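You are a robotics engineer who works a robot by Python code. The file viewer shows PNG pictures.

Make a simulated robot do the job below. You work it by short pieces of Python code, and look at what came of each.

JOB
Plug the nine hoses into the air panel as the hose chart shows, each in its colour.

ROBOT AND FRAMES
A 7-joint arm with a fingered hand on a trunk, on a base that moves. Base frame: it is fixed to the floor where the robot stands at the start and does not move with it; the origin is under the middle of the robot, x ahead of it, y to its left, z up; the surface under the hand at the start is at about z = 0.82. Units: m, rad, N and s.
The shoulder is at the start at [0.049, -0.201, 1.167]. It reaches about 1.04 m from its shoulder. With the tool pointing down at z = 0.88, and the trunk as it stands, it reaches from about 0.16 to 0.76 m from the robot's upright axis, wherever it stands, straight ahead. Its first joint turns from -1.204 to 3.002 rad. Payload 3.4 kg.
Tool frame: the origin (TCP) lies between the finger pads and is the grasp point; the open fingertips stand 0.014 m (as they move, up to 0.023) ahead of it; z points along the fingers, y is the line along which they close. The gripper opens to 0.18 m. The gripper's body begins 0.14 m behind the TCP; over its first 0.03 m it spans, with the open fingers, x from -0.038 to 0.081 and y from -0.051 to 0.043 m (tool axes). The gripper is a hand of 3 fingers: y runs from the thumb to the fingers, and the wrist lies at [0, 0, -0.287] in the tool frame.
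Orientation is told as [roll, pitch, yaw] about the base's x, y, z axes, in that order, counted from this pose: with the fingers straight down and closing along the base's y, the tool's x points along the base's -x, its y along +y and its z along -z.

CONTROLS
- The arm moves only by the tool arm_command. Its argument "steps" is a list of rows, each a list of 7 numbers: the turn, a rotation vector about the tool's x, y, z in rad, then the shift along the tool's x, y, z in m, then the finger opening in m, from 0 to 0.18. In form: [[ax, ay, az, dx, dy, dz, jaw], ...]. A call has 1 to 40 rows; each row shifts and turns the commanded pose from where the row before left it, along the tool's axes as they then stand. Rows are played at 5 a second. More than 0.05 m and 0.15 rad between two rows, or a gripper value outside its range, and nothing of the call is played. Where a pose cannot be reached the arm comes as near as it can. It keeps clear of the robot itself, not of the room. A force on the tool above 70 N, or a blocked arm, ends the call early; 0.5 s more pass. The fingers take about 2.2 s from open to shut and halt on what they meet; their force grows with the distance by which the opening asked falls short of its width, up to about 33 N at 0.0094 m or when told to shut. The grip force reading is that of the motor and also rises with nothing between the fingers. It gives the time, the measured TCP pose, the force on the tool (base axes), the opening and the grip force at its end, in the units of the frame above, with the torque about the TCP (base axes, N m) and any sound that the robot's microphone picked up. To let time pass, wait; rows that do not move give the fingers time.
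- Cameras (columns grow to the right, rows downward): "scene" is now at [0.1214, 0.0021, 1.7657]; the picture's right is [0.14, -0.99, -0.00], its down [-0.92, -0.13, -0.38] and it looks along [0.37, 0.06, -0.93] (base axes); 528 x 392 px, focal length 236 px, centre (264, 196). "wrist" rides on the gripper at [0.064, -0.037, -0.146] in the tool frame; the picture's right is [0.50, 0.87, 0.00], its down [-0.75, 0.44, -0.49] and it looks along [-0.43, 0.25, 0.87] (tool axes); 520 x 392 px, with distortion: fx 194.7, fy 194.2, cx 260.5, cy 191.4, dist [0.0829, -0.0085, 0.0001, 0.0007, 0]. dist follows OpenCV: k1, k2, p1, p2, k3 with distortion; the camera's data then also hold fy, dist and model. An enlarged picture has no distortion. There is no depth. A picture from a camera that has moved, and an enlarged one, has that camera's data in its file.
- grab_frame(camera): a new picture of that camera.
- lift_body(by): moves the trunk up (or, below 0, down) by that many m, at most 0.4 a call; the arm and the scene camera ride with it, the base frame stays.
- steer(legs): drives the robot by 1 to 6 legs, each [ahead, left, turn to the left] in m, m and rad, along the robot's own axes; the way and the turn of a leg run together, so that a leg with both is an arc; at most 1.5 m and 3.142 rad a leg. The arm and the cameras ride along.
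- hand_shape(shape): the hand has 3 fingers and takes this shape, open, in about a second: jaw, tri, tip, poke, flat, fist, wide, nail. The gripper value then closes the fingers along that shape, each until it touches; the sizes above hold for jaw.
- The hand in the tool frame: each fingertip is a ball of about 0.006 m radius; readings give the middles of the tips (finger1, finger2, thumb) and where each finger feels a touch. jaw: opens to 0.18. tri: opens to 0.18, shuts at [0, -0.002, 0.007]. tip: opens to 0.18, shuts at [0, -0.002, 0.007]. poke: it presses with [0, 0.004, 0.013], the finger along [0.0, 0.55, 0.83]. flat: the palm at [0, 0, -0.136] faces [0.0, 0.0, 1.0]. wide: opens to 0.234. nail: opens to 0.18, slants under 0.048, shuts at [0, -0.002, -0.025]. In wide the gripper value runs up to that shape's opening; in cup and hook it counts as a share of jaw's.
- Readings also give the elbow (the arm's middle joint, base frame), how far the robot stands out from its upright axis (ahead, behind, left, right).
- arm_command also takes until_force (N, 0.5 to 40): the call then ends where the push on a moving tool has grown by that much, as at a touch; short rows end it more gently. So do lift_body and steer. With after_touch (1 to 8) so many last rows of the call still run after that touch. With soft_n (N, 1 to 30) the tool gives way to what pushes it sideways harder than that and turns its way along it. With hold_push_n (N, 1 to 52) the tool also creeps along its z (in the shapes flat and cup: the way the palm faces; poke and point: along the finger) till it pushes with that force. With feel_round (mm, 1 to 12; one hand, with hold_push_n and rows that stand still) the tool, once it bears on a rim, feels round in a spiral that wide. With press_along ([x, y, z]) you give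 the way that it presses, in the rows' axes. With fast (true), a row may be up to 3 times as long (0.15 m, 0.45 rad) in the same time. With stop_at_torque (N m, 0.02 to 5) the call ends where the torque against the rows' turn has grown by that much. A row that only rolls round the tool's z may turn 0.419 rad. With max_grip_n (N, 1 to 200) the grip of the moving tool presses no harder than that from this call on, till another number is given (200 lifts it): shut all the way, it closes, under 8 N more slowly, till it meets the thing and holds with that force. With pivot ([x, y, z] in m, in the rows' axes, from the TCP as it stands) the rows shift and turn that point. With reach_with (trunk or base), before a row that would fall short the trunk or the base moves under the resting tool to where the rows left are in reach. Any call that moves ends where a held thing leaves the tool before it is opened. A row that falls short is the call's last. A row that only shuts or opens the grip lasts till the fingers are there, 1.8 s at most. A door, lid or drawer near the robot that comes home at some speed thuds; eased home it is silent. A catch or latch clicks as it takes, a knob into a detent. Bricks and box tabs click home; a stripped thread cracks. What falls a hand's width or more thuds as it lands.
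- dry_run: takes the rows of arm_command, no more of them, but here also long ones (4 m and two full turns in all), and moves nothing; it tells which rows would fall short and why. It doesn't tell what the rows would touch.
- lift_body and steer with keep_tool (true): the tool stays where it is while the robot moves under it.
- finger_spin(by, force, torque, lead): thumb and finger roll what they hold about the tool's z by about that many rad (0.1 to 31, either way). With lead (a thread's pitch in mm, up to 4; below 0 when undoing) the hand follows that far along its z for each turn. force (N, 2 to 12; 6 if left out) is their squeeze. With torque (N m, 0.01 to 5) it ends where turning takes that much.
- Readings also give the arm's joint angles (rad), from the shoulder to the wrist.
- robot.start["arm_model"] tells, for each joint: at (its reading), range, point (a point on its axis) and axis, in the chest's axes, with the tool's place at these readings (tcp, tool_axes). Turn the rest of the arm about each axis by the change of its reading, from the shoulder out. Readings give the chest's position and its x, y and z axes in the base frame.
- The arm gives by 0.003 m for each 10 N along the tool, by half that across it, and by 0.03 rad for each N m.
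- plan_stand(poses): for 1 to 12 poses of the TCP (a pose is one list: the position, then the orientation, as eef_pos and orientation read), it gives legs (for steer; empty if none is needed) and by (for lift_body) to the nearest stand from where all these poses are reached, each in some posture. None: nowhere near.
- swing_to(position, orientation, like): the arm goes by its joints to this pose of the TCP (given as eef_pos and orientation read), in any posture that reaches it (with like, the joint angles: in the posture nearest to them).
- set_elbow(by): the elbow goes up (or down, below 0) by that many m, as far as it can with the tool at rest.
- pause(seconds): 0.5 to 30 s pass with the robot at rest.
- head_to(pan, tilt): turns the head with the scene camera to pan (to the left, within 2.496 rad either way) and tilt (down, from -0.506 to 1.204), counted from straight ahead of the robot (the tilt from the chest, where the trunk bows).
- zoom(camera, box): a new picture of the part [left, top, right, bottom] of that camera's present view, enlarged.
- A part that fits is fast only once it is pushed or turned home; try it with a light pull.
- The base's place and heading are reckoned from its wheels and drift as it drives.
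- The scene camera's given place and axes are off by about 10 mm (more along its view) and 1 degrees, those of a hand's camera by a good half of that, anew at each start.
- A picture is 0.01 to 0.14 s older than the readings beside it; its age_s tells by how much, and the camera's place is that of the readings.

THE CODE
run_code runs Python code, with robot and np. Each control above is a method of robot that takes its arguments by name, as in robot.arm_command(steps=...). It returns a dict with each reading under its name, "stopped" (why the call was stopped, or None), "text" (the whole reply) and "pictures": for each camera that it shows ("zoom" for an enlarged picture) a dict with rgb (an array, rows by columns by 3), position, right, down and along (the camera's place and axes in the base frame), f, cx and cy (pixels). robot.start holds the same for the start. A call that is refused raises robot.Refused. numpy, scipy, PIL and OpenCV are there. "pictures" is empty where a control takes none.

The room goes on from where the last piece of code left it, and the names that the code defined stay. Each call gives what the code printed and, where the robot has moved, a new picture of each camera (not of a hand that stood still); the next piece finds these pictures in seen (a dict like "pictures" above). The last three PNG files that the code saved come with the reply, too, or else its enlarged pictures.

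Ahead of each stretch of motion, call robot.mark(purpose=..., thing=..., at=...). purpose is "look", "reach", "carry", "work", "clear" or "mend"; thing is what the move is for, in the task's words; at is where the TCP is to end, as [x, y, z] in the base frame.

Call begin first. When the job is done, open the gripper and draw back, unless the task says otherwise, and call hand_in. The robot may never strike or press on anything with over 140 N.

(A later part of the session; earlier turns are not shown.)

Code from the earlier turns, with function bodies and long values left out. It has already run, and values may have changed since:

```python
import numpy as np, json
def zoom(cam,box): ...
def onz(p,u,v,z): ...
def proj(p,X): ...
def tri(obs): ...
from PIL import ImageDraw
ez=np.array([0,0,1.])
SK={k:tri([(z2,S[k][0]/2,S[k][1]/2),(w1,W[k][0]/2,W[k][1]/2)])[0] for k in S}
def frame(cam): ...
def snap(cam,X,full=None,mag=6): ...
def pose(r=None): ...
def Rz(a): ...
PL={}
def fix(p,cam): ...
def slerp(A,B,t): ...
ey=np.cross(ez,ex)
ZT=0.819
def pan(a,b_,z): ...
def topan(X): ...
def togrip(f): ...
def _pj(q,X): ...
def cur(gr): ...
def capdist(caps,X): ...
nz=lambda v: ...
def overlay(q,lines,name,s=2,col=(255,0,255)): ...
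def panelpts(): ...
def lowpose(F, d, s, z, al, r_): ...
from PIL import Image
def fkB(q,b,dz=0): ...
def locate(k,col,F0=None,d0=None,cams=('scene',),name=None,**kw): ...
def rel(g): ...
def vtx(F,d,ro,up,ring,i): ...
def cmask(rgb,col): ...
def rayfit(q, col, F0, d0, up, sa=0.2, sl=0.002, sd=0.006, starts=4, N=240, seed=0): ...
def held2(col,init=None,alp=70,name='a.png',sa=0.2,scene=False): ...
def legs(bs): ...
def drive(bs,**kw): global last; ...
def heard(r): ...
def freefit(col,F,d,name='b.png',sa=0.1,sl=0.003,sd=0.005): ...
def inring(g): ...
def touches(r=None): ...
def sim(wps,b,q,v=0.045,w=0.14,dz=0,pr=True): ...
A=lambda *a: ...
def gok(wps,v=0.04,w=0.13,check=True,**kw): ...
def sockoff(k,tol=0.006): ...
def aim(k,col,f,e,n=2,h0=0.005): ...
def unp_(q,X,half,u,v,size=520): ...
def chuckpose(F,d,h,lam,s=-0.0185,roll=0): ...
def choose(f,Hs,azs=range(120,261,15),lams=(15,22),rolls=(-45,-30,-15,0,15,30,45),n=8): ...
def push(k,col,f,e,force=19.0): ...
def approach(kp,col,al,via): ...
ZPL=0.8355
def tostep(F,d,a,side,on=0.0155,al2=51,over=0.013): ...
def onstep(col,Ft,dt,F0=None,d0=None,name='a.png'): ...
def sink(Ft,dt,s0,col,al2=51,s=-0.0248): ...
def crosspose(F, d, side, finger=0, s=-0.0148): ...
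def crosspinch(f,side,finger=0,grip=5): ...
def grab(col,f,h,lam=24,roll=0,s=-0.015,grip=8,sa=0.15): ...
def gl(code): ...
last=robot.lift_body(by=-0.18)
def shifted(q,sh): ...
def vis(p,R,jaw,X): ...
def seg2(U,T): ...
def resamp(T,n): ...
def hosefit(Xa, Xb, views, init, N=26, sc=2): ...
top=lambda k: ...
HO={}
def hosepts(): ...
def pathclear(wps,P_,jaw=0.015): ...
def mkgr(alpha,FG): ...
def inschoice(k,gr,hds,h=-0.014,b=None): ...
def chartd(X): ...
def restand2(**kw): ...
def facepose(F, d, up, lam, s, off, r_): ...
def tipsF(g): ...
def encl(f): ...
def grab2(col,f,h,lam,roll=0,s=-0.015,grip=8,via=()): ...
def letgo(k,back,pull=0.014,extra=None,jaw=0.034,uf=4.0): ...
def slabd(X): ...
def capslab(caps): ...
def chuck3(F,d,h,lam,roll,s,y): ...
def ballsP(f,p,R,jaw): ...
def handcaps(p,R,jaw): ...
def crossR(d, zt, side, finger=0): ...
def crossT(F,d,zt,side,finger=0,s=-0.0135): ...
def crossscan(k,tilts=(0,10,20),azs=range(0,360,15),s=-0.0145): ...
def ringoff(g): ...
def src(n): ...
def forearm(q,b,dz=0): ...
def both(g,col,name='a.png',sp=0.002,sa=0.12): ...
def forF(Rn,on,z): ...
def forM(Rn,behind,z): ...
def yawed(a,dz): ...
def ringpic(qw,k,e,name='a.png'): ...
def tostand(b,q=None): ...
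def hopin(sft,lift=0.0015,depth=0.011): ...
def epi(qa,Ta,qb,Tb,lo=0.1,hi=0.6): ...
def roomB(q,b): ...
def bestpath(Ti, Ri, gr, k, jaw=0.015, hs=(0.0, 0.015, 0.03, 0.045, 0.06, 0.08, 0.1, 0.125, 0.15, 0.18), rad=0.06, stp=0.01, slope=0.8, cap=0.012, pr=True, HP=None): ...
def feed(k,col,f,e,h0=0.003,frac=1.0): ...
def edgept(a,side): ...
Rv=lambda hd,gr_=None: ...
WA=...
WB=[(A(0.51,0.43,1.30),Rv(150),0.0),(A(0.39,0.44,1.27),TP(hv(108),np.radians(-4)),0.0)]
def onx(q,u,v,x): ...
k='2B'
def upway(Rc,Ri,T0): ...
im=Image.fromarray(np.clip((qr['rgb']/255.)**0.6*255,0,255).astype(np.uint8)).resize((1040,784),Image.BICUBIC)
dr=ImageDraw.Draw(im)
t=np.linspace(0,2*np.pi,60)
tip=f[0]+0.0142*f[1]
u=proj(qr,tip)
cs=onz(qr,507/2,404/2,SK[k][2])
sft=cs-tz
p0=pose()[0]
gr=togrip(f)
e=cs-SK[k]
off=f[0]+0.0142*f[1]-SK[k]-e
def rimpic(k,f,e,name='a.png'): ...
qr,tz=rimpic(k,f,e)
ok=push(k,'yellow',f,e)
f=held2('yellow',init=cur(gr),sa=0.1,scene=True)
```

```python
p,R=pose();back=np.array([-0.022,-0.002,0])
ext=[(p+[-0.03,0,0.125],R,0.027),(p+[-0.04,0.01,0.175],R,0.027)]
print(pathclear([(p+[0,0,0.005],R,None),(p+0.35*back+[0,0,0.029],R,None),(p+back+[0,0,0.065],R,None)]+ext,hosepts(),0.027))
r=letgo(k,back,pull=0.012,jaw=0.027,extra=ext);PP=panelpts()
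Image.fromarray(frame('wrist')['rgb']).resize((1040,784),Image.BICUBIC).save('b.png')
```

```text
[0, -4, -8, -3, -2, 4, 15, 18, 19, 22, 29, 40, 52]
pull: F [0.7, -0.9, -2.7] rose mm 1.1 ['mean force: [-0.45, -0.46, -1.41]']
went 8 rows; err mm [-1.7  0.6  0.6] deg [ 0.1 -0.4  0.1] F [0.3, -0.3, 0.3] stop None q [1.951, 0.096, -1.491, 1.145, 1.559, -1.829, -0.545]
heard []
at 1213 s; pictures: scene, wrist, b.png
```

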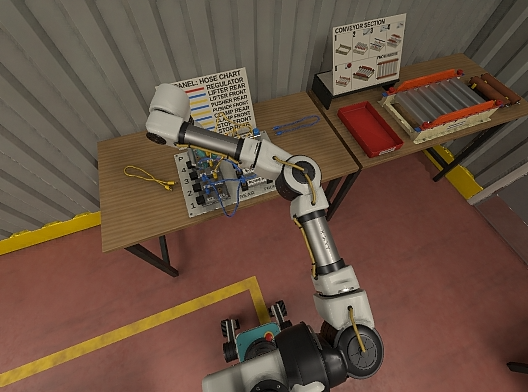

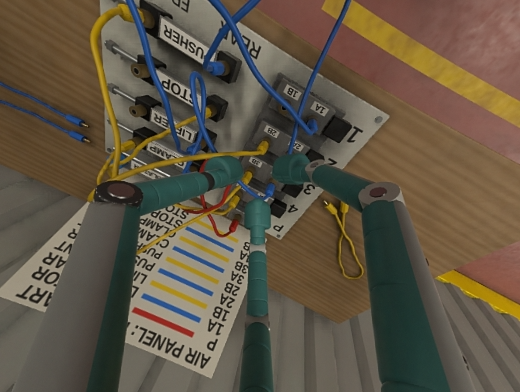

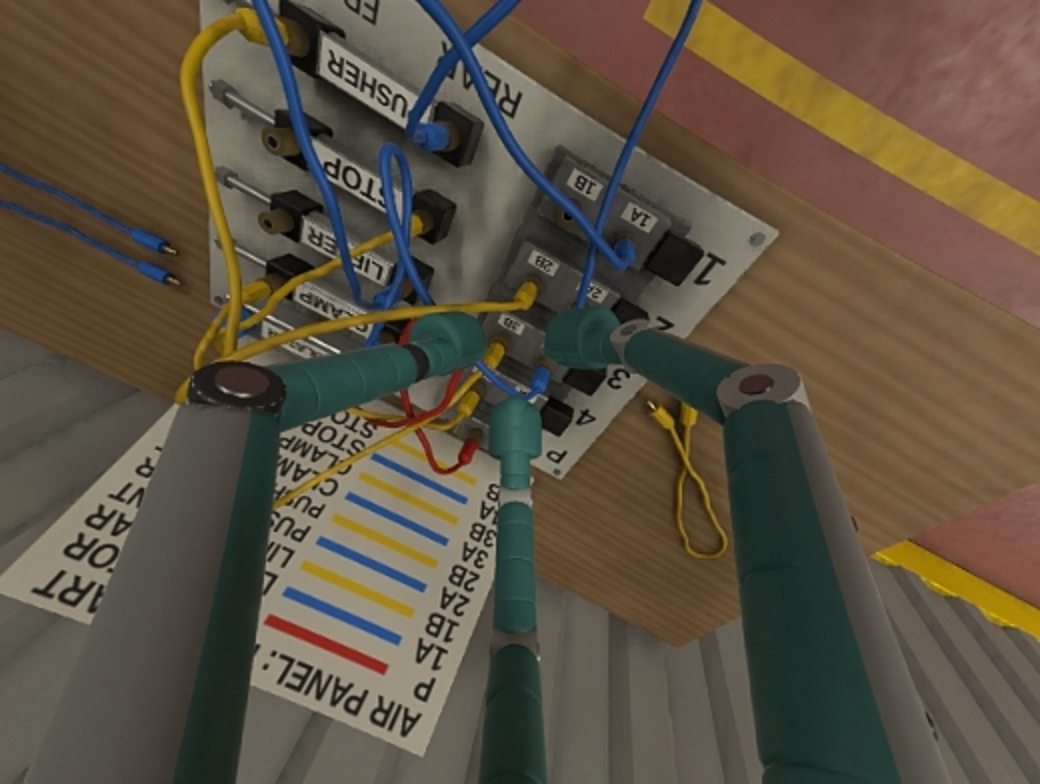

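```python
qwA=fix(frame('wrist'),'wrist');qsA=fix(robot.zoom(camera='scene',box=[110,140,200,205])['pictures']['zoom'],'scene')
Image.fromarray(qsA['rgb']).resize((1056,int(1056*qsA['rgb'].shape[0]/qsA['rgb'].shape[1])),Image.LANCZOS).save('a.png')
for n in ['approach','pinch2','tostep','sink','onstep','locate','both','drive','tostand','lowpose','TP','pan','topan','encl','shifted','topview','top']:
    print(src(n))
print(PL)
```

```text
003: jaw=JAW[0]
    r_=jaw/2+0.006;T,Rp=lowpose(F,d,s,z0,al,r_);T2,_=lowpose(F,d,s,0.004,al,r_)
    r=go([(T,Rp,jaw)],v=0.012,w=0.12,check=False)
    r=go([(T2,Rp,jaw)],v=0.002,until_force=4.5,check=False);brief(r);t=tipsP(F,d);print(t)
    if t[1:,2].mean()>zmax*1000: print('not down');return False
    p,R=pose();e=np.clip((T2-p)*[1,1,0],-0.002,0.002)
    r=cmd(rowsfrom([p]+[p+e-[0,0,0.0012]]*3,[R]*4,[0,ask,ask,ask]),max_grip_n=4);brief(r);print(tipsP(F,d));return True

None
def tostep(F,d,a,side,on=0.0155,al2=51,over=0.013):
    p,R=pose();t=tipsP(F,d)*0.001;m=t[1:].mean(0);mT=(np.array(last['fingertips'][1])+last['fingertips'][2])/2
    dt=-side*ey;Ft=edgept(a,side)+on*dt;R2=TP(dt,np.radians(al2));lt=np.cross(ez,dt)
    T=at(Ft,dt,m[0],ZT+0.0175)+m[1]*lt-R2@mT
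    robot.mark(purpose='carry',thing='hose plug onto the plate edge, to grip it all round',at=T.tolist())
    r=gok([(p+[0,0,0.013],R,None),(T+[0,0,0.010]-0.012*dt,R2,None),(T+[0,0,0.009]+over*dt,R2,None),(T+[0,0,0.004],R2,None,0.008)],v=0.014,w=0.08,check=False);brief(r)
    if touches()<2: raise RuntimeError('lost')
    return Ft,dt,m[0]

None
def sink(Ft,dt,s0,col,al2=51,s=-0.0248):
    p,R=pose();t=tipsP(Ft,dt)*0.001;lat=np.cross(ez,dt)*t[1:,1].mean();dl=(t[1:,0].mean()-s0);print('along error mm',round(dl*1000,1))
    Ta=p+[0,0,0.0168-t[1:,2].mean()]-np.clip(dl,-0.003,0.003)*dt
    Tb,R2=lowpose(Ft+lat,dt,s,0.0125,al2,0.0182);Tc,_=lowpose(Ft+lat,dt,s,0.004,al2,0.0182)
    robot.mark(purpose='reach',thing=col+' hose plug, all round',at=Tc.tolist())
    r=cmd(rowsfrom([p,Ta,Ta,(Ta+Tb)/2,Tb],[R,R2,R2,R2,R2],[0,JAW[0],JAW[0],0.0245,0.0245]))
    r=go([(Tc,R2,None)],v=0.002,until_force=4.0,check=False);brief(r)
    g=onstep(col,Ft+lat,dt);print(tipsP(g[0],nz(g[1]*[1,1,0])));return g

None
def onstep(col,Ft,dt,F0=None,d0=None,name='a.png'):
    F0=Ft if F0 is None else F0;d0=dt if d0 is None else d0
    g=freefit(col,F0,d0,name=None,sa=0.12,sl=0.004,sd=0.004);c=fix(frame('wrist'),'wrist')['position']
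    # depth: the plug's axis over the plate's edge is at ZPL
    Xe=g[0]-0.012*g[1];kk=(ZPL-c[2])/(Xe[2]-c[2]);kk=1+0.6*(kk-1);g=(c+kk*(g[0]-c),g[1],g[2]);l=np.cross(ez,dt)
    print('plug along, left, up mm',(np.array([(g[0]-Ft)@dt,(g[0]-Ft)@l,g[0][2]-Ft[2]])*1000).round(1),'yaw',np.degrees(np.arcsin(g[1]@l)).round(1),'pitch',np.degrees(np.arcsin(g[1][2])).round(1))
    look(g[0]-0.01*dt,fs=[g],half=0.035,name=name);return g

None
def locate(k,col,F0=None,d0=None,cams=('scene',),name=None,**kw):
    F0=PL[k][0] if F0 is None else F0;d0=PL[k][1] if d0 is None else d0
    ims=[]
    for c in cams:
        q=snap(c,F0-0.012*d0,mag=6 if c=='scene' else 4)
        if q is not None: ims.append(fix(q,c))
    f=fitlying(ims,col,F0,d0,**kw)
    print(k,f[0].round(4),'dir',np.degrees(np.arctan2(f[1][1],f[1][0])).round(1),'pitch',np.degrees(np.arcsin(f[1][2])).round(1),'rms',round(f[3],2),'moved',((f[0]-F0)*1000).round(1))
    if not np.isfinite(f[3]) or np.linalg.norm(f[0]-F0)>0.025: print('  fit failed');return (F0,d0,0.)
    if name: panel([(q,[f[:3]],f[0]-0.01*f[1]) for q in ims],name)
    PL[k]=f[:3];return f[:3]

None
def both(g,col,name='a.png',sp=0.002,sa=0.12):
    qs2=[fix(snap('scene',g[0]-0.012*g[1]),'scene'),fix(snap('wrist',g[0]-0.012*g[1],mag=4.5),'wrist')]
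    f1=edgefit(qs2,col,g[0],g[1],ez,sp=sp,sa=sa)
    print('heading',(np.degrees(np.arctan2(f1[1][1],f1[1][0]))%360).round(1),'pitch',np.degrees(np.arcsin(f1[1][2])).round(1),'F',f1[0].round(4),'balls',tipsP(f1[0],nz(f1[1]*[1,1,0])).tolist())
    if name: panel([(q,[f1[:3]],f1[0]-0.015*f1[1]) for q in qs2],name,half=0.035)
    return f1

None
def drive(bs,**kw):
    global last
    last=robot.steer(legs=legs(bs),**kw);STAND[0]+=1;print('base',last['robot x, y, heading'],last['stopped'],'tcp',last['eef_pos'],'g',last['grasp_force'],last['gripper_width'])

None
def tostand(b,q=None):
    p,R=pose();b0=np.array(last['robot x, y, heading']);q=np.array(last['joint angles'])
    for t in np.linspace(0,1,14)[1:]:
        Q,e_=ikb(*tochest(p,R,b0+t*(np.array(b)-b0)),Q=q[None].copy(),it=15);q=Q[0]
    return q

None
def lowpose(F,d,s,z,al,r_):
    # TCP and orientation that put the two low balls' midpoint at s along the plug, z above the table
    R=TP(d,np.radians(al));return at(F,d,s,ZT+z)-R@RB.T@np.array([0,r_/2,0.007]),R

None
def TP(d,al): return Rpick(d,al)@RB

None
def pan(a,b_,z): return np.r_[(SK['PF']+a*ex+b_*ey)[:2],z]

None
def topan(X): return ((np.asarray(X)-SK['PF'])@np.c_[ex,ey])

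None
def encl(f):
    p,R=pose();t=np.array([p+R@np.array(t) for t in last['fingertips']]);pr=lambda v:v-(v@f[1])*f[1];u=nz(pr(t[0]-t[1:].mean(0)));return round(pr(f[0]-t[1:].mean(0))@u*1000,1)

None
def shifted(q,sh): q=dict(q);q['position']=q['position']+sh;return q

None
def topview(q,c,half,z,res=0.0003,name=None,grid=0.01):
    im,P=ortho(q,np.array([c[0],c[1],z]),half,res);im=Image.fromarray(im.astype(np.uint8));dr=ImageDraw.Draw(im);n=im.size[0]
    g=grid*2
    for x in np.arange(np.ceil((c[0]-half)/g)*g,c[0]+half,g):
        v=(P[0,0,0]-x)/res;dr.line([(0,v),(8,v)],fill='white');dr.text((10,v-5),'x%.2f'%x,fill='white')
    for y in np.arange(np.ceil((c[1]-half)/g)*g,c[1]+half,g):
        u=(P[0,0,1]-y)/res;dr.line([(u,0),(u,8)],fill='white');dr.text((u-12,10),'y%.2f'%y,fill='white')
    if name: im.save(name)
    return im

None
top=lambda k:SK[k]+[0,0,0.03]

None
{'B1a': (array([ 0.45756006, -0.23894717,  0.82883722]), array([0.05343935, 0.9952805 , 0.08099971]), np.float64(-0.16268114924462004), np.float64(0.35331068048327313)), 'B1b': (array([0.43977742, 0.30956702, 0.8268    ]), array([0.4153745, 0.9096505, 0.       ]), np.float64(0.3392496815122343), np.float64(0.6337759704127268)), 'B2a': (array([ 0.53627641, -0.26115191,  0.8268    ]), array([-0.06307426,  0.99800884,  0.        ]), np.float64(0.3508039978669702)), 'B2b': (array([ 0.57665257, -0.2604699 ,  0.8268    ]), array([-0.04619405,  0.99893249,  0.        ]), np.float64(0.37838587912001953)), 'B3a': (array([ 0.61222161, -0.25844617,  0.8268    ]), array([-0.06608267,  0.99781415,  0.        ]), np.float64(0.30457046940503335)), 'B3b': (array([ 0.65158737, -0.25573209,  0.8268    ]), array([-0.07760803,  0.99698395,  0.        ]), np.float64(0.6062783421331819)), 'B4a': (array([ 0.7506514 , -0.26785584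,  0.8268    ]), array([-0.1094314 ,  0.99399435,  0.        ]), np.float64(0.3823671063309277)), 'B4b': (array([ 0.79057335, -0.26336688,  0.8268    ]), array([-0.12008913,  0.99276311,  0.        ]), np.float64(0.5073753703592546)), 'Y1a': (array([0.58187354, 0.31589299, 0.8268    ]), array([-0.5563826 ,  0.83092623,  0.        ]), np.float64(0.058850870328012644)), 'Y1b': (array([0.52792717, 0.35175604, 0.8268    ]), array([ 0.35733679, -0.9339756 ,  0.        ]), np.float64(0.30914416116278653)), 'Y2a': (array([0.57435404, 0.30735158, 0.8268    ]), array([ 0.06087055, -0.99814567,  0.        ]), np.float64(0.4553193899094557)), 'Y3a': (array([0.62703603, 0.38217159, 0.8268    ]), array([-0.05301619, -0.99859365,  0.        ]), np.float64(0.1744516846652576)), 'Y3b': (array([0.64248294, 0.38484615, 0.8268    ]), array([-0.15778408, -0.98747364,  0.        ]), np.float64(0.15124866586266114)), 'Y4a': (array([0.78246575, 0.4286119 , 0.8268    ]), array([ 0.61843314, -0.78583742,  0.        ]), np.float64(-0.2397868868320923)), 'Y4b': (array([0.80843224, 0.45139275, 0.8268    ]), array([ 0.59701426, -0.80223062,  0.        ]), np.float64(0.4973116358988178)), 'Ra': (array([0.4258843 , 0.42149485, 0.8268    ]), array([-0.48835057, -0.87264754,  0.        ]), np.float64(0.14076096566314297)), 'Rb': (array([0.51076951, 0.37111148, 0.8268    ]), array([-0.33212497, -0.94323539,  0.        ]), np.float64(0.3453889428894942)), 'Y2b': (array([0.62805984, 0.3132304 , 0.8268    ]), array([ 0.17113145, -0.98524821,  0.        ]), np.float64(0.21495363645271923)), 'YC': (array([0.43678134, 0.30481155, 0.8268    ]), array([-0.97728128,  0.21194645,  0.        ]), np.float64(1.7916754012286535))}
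at 1213 s; pictures: a.png
```

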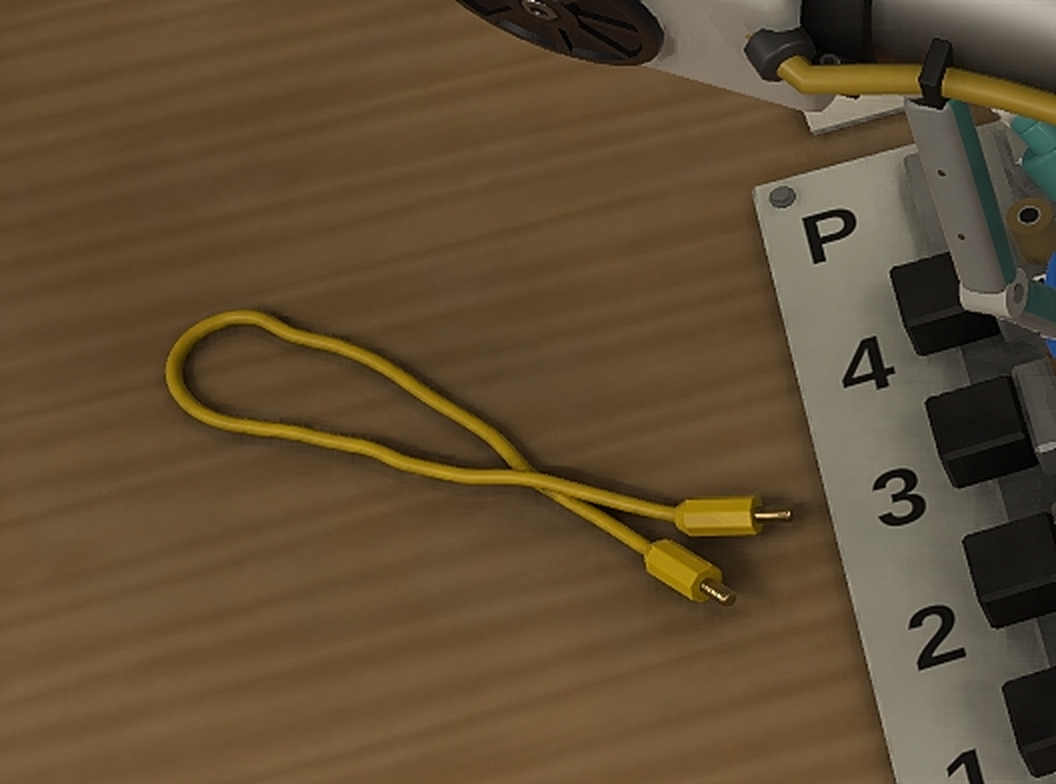

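```python
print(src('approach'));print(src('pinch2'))
sc=qsA['rgb'].shape[1]/1056
for kp,(a_,b_) in dict(Y3a=((758,515),(680,517)),Y3b=((708,586),(650,552))).items():
    F0=onz(qsA,a_[0]*sc,a_[1]*sc,0.8268);B0=onz(qsA,b_[0]*sc,b_[1]*sc,0.8268);PL[kp]=(F0,nz(F0-B0),0.)
    locate(kp,'yellow',cams=('scene',),name='a.png' if kp=='Y3a' else 'b.png');print(topan(PL[kp][0]))
print(np.degrees(np.arctan2(-ey[1],-ey[0])))
```

```text
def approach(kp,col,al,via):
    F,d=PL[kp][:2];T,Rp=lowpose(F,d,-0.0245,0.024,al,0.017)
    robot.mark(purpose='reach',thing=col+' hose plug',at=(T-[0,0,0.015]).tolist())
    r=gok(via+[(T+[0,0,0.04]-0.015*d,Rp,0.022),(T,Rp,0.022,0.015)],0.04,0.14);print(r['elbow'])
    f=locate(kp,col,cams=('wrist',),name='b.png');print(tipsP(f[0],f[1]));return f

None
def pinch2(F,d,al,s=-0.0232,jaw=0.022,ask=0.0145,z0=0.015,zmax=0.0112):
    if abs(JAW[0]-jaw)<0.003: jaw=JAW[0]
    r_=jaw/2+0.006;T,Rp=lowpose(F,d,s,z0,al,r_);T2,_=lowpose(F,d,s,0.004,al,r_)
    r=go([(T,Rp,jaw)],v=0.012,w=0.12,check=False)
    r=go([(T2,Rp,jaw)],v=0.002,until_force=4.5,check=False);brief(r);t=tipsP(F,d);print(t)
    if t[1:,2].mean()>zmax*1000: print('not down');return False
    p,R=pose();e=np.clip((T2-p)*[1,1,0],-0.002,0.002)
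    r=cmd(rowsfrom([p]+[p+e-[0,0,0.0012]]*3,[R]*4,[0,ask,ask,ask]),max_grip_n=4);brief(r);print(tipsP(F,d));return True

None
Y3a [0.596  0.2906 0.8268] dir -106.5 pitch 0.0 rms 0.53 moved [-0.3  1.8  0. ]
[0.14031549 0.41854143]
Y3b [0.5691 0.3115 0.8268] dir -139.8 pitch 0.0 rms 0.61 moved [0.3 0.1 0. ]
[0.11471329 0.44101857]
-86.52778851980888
at 1213 s; pictures: a.png, b.png
```

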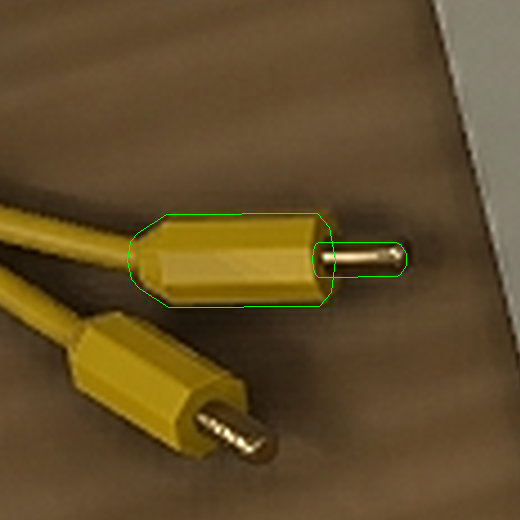

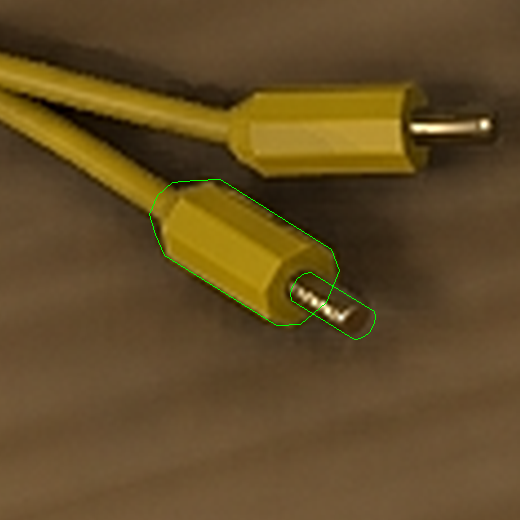

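```python
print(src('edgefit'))
gb=both((PL['Y3b'][0]+[0,0,0.004],nz(PL['Y3b'][1]+[0,0,0.2])),'yellow',name='a.png',sp=0.004,sa=0.25)
ga=both(PL['Y3a'],'yellow',name='b.png',sp=0.003,sa=0.15)
```

```text
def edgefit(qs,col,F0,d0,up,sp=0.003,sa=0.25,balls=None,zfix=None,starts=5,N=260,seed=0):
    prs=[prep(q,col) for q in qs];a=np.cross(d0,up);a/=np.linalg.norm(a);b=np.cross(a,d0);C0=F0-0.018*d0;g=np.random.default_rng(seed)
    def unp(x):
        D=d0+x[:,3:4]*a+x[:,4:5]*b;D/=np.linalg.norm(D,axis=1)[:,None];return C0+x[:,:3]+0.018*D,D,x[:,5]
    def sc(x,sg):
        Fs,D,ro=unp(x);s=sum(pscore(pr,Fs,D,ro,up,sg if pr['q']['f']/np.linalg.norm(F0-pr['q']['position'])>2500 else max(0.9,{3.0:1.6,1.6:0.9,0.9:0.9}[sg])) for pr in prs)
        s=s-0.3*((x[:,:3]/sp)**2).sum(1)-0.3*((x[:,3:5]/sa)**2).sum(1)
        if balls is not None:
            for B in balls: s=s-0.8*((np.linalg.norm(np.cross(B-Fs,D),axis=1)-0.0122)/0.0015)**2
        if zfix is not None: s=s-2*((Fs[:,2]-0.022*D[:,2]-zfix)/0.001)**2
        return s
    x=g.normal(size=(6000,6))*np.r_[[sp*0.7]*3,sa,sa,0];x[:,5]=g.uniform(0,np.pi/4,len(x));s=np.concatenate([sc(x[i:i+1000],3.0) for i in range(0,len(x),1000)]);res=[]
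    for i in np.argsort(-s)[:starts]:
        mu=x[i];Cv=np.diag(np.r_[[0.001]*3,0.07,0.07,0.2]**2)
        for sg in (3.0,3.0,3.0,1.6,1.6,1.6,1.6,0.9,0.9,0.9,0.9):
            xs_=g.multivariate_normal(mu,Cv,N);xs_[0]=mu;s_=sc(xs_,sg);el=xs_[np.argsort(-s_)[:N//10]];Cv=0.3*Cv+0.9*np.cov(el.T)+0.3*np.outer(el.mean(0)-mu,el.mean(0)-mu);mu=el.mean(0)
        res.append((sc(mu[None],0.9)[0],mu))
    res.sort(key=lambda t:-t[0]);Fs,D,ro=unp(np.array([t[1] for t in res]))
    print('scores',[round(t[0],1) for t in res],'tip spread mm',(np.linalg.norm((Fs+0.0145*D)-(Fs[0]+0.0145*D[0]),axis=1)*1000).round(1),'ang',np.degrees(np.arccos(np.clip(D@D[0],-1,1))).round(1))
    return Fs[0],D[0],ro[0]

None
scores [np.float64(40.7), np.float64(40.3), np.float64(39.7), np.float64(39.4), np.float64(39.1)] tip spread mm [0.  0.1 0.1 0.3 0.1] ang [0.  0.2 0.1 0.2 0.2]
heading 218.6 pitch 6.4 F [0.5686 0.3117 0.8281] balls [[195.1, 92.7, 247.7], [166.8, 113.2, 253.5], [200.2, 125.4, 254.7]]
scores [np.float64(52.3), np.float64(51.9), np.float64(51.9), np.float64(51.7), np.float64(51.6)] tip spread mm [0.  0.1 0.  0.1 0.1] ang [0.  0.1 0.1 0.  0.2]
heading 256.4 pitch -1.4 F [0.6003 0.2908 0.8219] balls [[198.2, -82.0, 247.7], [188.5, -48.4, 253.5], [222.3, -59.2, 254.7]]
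at 1213 s; pictures: a.png, b.png
```

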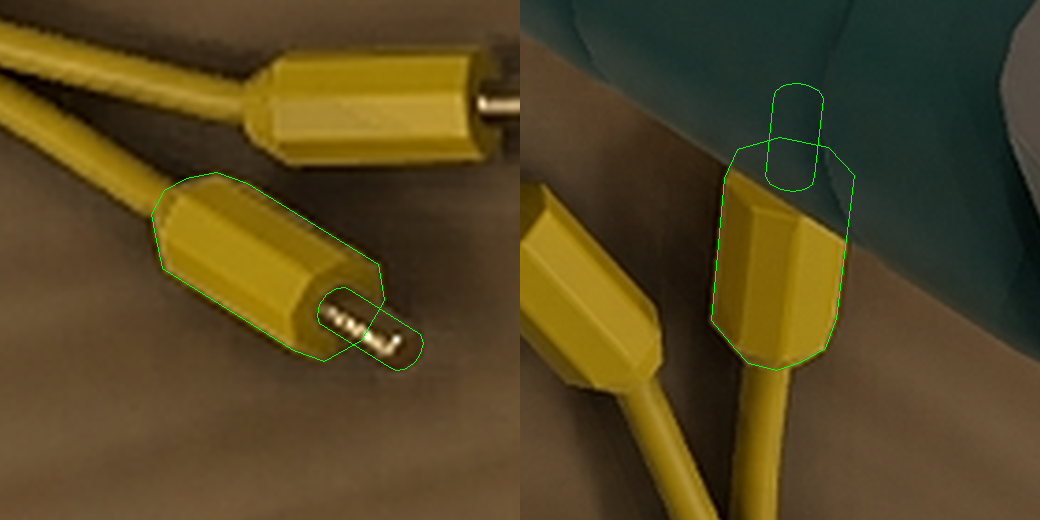

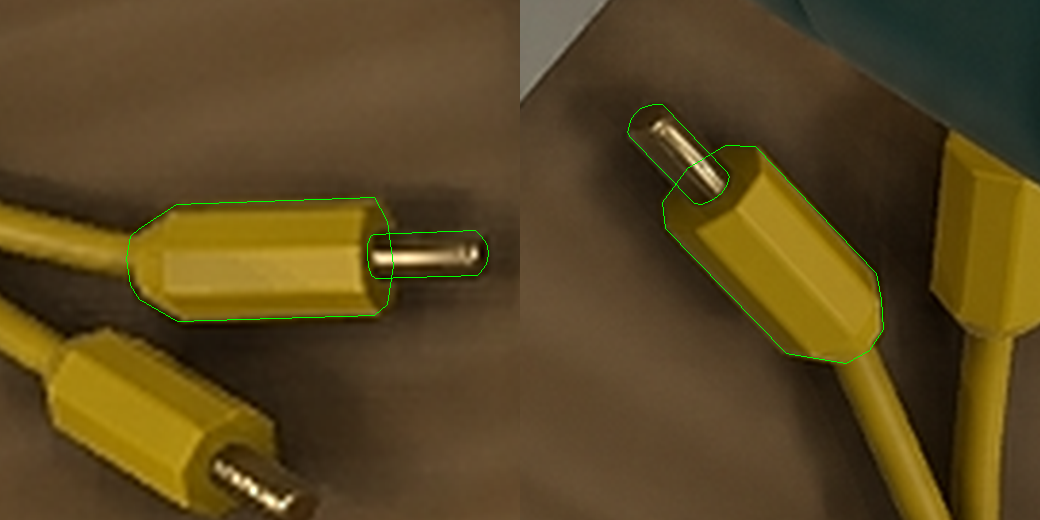

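```python
qp=fix(robot.zoom(camera='scene',box=[195,105,315,205])['pictures']['zoom'],'scene');overlay(qp,list(HO.values()),'a.png')
overlay(qwA,list(HO.values()),'b.png')
print(ZPL,ZT,{a:len(HO[a]) for a in HO})
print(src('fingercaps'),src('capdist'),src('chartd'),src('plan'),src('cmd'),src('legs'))
```

```text
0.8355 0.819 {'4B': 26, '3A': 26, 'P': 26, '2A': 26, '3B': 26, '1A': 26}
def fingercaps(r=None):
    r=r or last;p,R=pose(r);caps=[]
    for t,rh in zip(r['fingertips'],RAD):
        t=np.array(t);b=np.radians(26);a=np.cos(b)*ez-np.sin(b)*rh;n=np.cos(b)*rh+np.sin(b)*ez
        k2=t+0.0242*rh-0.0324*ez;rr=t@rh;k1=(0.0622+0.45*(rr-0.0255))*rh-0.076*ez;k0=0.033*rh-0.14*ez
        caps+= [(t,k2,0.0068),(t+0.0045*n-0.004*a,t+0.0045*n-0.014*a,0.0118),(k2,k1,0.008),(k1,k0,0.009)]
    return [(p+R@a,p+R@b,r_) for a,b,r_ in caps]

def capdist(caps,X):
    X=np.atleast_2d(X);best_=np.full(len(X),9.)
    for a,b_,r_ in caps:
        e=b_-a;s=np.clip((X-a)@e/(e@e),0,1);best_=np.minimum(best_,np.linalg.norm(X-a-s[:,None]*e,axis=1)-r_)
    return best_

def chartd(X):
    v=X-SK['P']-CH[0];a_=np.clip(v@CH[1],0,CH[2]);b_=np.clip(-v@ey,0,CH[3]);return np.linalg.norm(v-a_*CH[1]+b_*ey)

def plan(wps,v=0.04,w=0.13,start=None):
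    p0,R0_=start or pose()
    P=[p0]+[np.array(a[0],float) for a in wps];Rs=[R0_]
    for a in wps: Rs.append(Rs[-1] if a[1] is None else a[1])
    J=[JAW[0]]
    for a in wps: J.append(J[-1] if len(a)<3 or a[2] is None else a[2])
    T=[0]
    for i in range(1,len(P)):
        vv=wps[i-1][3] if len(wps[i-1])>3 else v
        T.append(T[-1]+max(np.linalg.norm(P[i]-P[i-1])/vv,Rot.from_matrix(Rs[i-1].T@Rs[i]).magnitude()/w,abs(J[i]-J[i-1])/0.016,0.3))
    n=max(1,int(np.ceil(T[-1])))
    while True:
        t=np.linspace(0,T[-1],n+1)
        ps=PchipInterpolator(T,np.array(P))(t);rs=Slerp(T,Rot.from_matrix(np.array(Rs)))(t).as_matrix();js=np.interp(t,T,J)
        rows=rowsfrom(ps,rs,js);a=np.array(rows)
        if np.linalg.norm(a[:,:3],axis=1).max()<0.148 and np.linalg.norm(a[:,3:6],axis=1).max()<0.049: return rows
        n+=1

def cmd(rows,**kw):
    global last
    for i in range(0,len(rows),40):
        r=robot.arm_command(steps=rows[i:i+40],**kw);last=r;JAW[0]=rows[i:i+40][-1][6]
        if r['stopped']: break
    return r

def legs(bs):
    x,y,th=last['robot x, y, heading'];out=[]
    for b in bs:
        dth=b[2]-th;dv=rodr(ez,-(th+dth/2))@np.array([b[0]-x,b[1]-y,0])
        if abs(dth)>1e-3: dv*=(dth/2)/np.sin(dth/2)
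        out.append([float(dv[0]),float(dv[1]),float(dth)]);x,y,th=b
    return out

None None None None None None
at 1213 s; pictures: a.png, b.png
```

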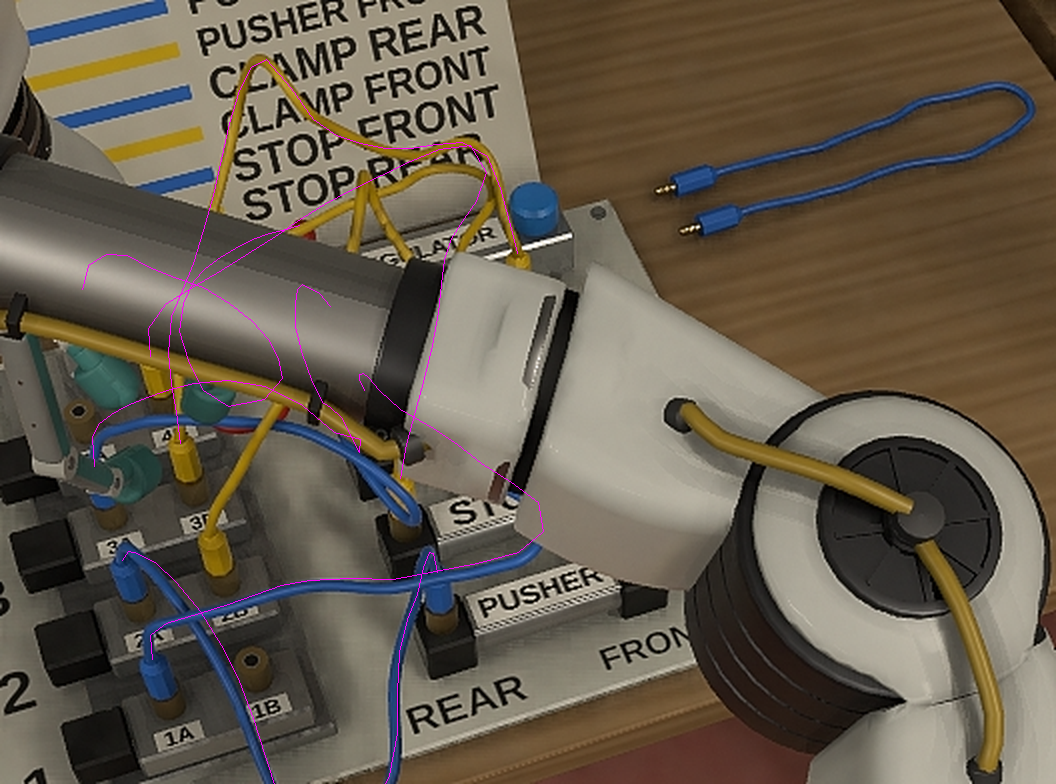

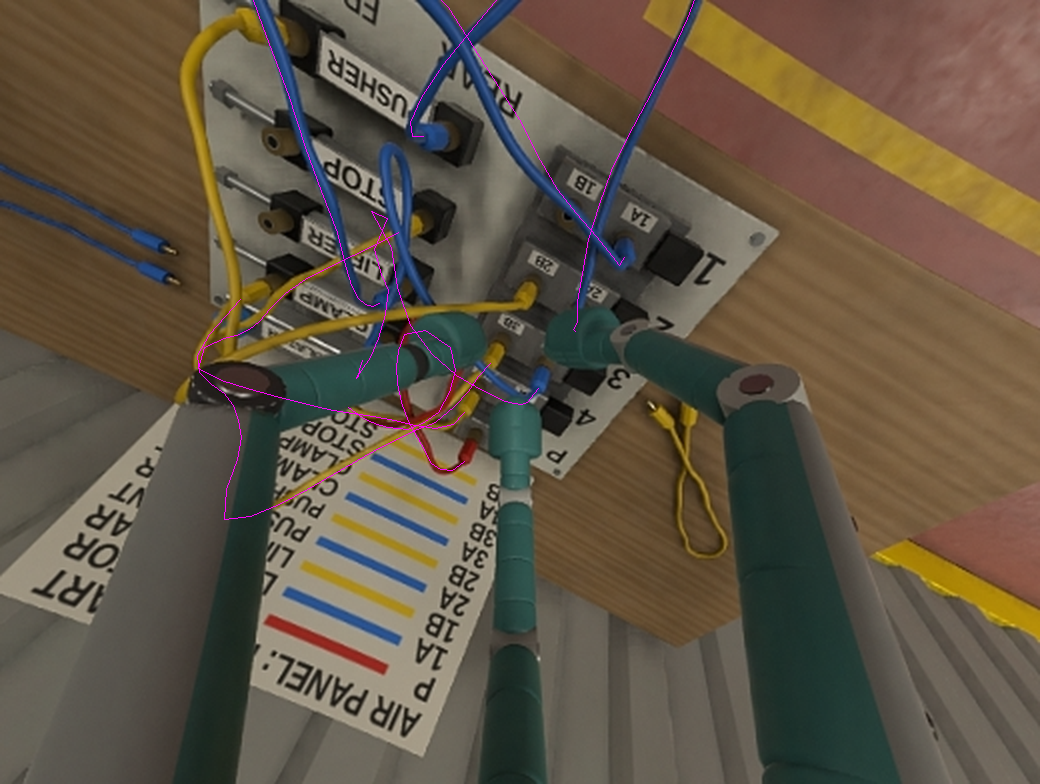

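```python
Tw=[(527,290),(500,303),(450,308),(400,313),(350,322),(300,335),(260,347),(225,361)]
Ts=[(215,530),(240,480),(275,415),(320,320),(355,240),(363,175)]
print(epi(qwA,Tw,qp,Ts,0.05,0.5))
Tw2=[(250,15),(215,30),(192,65),(198,130),(215,200),(230,260),(236,320),(228,360)]
Ts2=[(365,175),(385,220),(408,258),(480,370),(600,520)]
print(epi(qwA,Tw2,qp,Ts2,0.05,0.5))
print(tri([(qwA,215/2,365/2),(qp,365/2,175/2)]))
print(pose(),last['elbow'],last['joint angles'],last['robot x, y, heading'],last['trunk travel left (down, up)'])
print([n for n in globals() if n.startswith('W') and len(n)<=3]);print(WA,WB)
```

```text
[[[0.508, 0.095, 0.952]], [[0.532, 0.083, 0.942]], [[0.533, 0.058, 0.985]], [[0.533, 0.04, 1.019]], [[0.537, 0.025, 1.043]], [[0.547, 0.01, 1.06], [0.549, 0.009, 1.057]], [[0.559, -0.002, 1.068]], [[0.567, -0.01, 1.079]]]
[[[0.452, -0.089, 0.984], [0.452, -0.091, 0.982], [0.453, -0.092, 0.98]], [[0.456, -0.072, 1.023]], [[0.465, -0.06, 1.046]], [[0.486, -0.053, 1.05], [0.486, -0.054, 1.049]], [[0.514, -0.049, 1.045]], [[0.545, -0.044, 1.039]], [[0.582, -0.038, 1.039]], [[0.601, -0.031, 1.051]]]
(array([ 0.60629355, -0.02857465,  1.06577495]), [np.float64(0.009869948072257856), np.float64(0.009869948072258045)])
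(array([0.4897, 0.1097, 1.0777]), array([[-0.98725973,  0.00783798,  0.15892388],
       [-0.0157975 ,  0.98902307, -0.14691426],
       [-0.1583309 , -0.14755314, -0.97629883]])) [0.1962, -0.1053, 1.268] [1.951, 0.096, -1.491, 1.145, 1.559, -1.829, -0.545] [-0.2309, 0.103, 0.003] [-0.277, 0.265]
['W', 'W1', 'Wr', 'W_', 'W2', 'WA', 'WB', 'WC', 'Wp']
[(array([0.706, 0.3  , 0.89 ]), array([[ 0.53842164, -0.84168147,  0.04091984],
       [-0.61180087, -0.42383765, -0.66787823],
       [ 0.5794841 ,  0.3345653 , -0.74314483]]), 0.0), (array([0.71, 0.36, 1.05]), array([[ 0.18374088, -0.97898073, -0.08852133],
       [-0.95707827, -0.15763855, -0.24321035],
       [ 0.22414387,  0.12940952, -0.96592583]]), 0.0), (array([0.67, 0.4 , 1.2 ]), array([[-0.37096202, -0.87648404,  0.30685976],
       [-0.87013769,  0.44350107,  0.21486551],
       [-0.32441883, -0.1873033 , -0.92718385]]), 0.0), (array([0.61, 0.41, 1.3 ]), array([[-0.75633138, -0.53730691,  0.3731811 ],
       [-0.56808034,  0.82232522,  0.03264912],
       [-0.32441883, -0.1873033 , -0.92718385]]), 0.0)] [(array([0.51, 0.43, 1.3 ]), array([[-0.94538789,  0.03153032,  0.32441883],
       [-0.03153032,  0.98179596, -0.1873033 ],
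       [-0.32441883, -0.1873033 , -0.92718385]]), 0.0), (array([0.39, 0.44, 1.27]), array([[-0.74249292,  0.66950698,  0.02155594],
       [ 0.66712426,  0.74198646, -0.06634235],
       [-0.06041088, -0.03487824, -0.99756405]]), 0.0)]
at 1213 s; pictures: none, as the robot has not moved
```

```python
HO['2B']=np.array([SK['2B']+[0,0,0.03],[0.533,0.083,0.945],[0.533,0.058,0.985],[0.533,0.04,1.019],[0.537,0.025,1.043],[0.548,0.01,1.06],[0.567,-0.01,1.075],[0.595,-0.027,1.065],[0.56,-0.05,1.04],[0.5,-0.07,1.03],[0.47,-0.10,0.99],SK['PF']+[0,0,0.03]])
bL=np.array([0.02,0.42,0.15]);qc=np.array(last['joint angles']);print(fkB(qc,bL)[0])
F,d=PL['Y3a'][:2];T,Rp=lowpose(F,d,-0.004,0.024,45,0.017)
p1,R1_,_=fkB(qc,bL)
Wn=[(T+[0.0,0.06,0.10],slerp(R1_,Rp,0.85),0.022),(T+[0,0,0.04]-0.015*d,Rp,0.022),(T,Rp,0.022)]
q1=sim(Wn,bL,qc);print(forearm(q1,bL),roomB(q1,bL))
Fb,db=PL['Y3b'][:2];Bb=np.array([Fb+s_*db for s_ in np.linspace(-0.026,0,10)]);Bs=np.array([Fb+s_*db for s_ in np.linspace(0,0.014,5)])
for s_ in (0,-0.004,-0.008,-0.015,-0.0238):
    T_,R_=lowpose(F,d,s_,0.007,45,0.017);print(s_,(capdist(handcaps(T_,R_,0.022),Bb).min()-0.0078).round(4),(capdist(handcaps(T_,R_,0.022),Bs).min()-0.003).round(4),capdist(handcaps(T_,R_,0.022),PP).min().round(3))
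for a in (0.17,0.2,0.225,0.24):
    dt=-ey;Ft=edgept(a,1)+0.0145*dt;Tc,R2=lowpose(Ft,dt,-0.0243,0.006,51,0.0182);To=Tc+[0,0,0.016]+0.013*dt
    caps=handcaps(Tc,R2,0.0245);q2=sim([(Tc,R2,None)],bL,q1,pr=False)
    print(a,Ft.round(3),capdist(caps,PP).min().round(3),capdist(handcaps(To,R2,0.015),PP).min().round(3),round(min(chartd(X)-r_ for a_,b_,r_ in caps for X in (a_,b_)),3),q2.round(2),forearm(q2,bL)[2],capdist(caps,hosepts()).min().round(3))
```

```text
[0.72230533 0.53501833 1.09448214]
15 rows; end [ 1.79  0.31 -2.03  1.54  1.74 -1.94 -2.05  0.    1.2 ] min margins [1.   0.52 0.53 0.97 0.91 0.   0.94] err 0.0 elbow 1.2
(array([0.481, 0.196, 1.199]), array([0.654, 0.488, 1.057]), 160) [0.298, 0.175, 0.071]
0 -0.0114 -0.0059 0.047
-0.004 -0.0133 -0.0056 0.051
-0.008 -0.0149 -0.0044 0.055
-0.015 -0.0173 -0.0014 0.061
-0.0238 -0.0192 0.0042 0.069
0.17 [0.628 0.249 0.836] 0.031 0.022 0.136 [ 1.78  0.29 -2.15  1.66  1.51 -1.9  -2.25] 157 0.109
0.2 [0.658 0.251 0.836] 0.028 0.019 0.109 [ 1.76  0.26 -2.15  1.53  1.48 -1.88 -2.34] 160 0.121
0.225 [0.683 0.253 0.836] 0.029 0.02 0.086 [ 1.75  0.23 -2.16  1.42  1.46 -1.87 -2.42] 162 0.133
0.24 [0.698 0.254 0.836] 0.035 0.027 0.073 [ 1.73  0.2  -2.16  1.35  1.45 -1.86 -2.47] 165 0.129
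at 1213 s; pictures: none, as the robot has not moved
```

```python
lt=np.cross(ez,d);Ba=np.array([F+s_*d for s_ in np.linspace(-0.026,-0.004,10)]);As=np.array([F+s_*d for s_ in np.linspace(0,0.014,5)])
EDG=np.array([pan(a,0.390,z) for a in np.linspace(0.05,0.25,60) for z in (0.821,0.8275)])
for s_ in (0.008,0.012,0.016,0.02):
  for l_ in (0,0.004,0.007):
    for yw in (0,12):
      d2=Rz(np.radians(yw))@d
      T_,R_=lowpose(F+s_*d+l_*lt,d2,0,0.0125,45,0.017);caps=handcaps(T_,R_,0.022)
      print(s_,l_,yw,[int(1000*v) for v in (capdist(caps,Bb[:-2]).min()-0.0078,capdist(caps,Bs).min()-0.003,capdist(caps,Ba).min()-0.0078,capdist(caps,As).min()-0.003,capdist(caps,EDG).min())])
print(lt)
```

```text
0.008 0 0 [-2, 0, 2, 5, 5]
0.008 0 12 [1, 1, 0, 4, 9]
0.008 0.004 0 [0, 2, -1, 1, 4]
0.008 0.004 12 [2, 3, 1, 1, 8]
0.008 0.007 0 [0, 4, -3, -1, 3]
0.008 0.007 12 [3, 6, 0, -1, 7]
0.012 0 0 [1, 1, 4, 5, 2]
0.012 0 12 [5, 2, 1, 4, 6]
0.012 0.004 0 [1, 4, 0, 1, 0]
0.012 0.004 12 [5, 5, 3, 1, 4]
0.012 0.007 0 [2, 6, -1, -1, 0]
0.012 0.007 12 [4, 7, 1, -1, 3]
0.016 0 0 [3, 3, 6, 5, -1]
0.016 0 12 [8, 4, 2, 4, 2]
0.016 0.004 0 [3, 6, 3, 1, -2]
0.016 0.004 12 [7, 7, 6, 1, 1]
0.016 0.007 0 [3, 8, 0, -1, -3]
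0.016 0.007 12 [6, 8, 4, 0, 0]
0.02 0 0 [5, 5, 8, 5, -4]
0.02 0 12 [11, 6, 4, 4, -1]
0.02 0.004 0 [4, 8, 5, 1, -5]
0.02 0.004 12 [9, 8, 7, 3, -2]
0.02 0.007 0 [4, 8, 3, -1, -6]
0.02 0.007 12 [8, 8, 7, 0, -3]
[ 0.95898161 -0.2834683   0.        ]
at 1213 s; pictures: none, as the robot has not moved
```

```python
robot.mark(purpose='reach',thing='yellow hose plug',at=[0.59,0.28,0.84])
drive([bL.tolist()])
sh=restand2(cams=('scene',));print(sh,last['head pan, tilt'])
qwA=shifted(qwA,sh)
f=locate('Y3a','yellow',cams=('scene',),name='b.png');fb=locate('Y3b','yellow',cams=('scene',))
qL=fix(frame('scene'),'scene');u=proj(qL,np.array([0.56,0.0,0.95]));print(u)
qp2=fix(zoom('scene',[u[0]-75,u[1]-56,u[0]+75,u[1]+56]),'scene');overlay(qp2,list(HO.values()),'a.png')
```

```text
base [0.0267, 0.4214, 0.145] None tcp [0.7371, 0.5342, 1.0786] g 0.1 0.0277
scene LF [2.9 5.5] 0.77 | scene SF [2.9 5.2] 0.77 | 
rms mm 0.054 max 0.37 cal [[ 1.8 -4.3  5.6  6.5  3.7  3.4]
 [ 0.4  1.1  2.3 -3.9  9.7 -6.6]] sd wrist [0.3 0.3 0.6 0.5 0.5 0.7] stands [[  3.6 -15.8 -11.1]
 [  3.4 -13.1  -6.6]
 [  2.7 -12.8  -6.8]
 [  2.9 -12.8  -6.8]
 [  3.7 -13.9  -8.6]
 [ -1.1 -15.8 -10.1]
 [ -4.5 -12.8  -6.2]
 [ -2.7 -13.7  -3.5]
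 [ -0.2 -15.   -5.3]
 [ -2.4 -13.2  -9.6]
 [ -4.6 -10.9  -5.2]
 [ -2.3  -4.7   3.6]
 [ -2.5  -8.5  -0.7]
 [ -2.2  -9.3  -0.7]
 [ -1.3  -8.3   0.5]
 [ -1.9  -7.2   0.7]
 [ -0.4  -7.7   4.3]
 [ -1.   -8.1   3.4]
 [ -2.6  -8.4   1.6]
 [ -0.3  -8.6   3.6]
 [  0.1 -10.4   2.3]
 [ -0.1  -6.7   8.7]
 [ -1.4  -5.3   2.1]
 [ -3.1  -4.6   1.9]] sd sock [1.66 1.2  0.52]
panel shift mm [3.1 4.8] deg -0.06 2
[0.00313455 0.00482774 0.00000029] [-0.302, 1.052]
Y3a [0.5974 0.2938 0.8268] dir -103.5 pitch 0.0 rms 0.48 moved [-1.9 -1.6  0. ]
Y3b [0.5693 0.3149 0.8268] dir -137.6 pitch 0.0 rms 0.41 moved [-3.2 -1.4  0. ]
[350.64534937 197.04857952]
at 1216 s; pictures: scene, wrist, b.png, a.png
```

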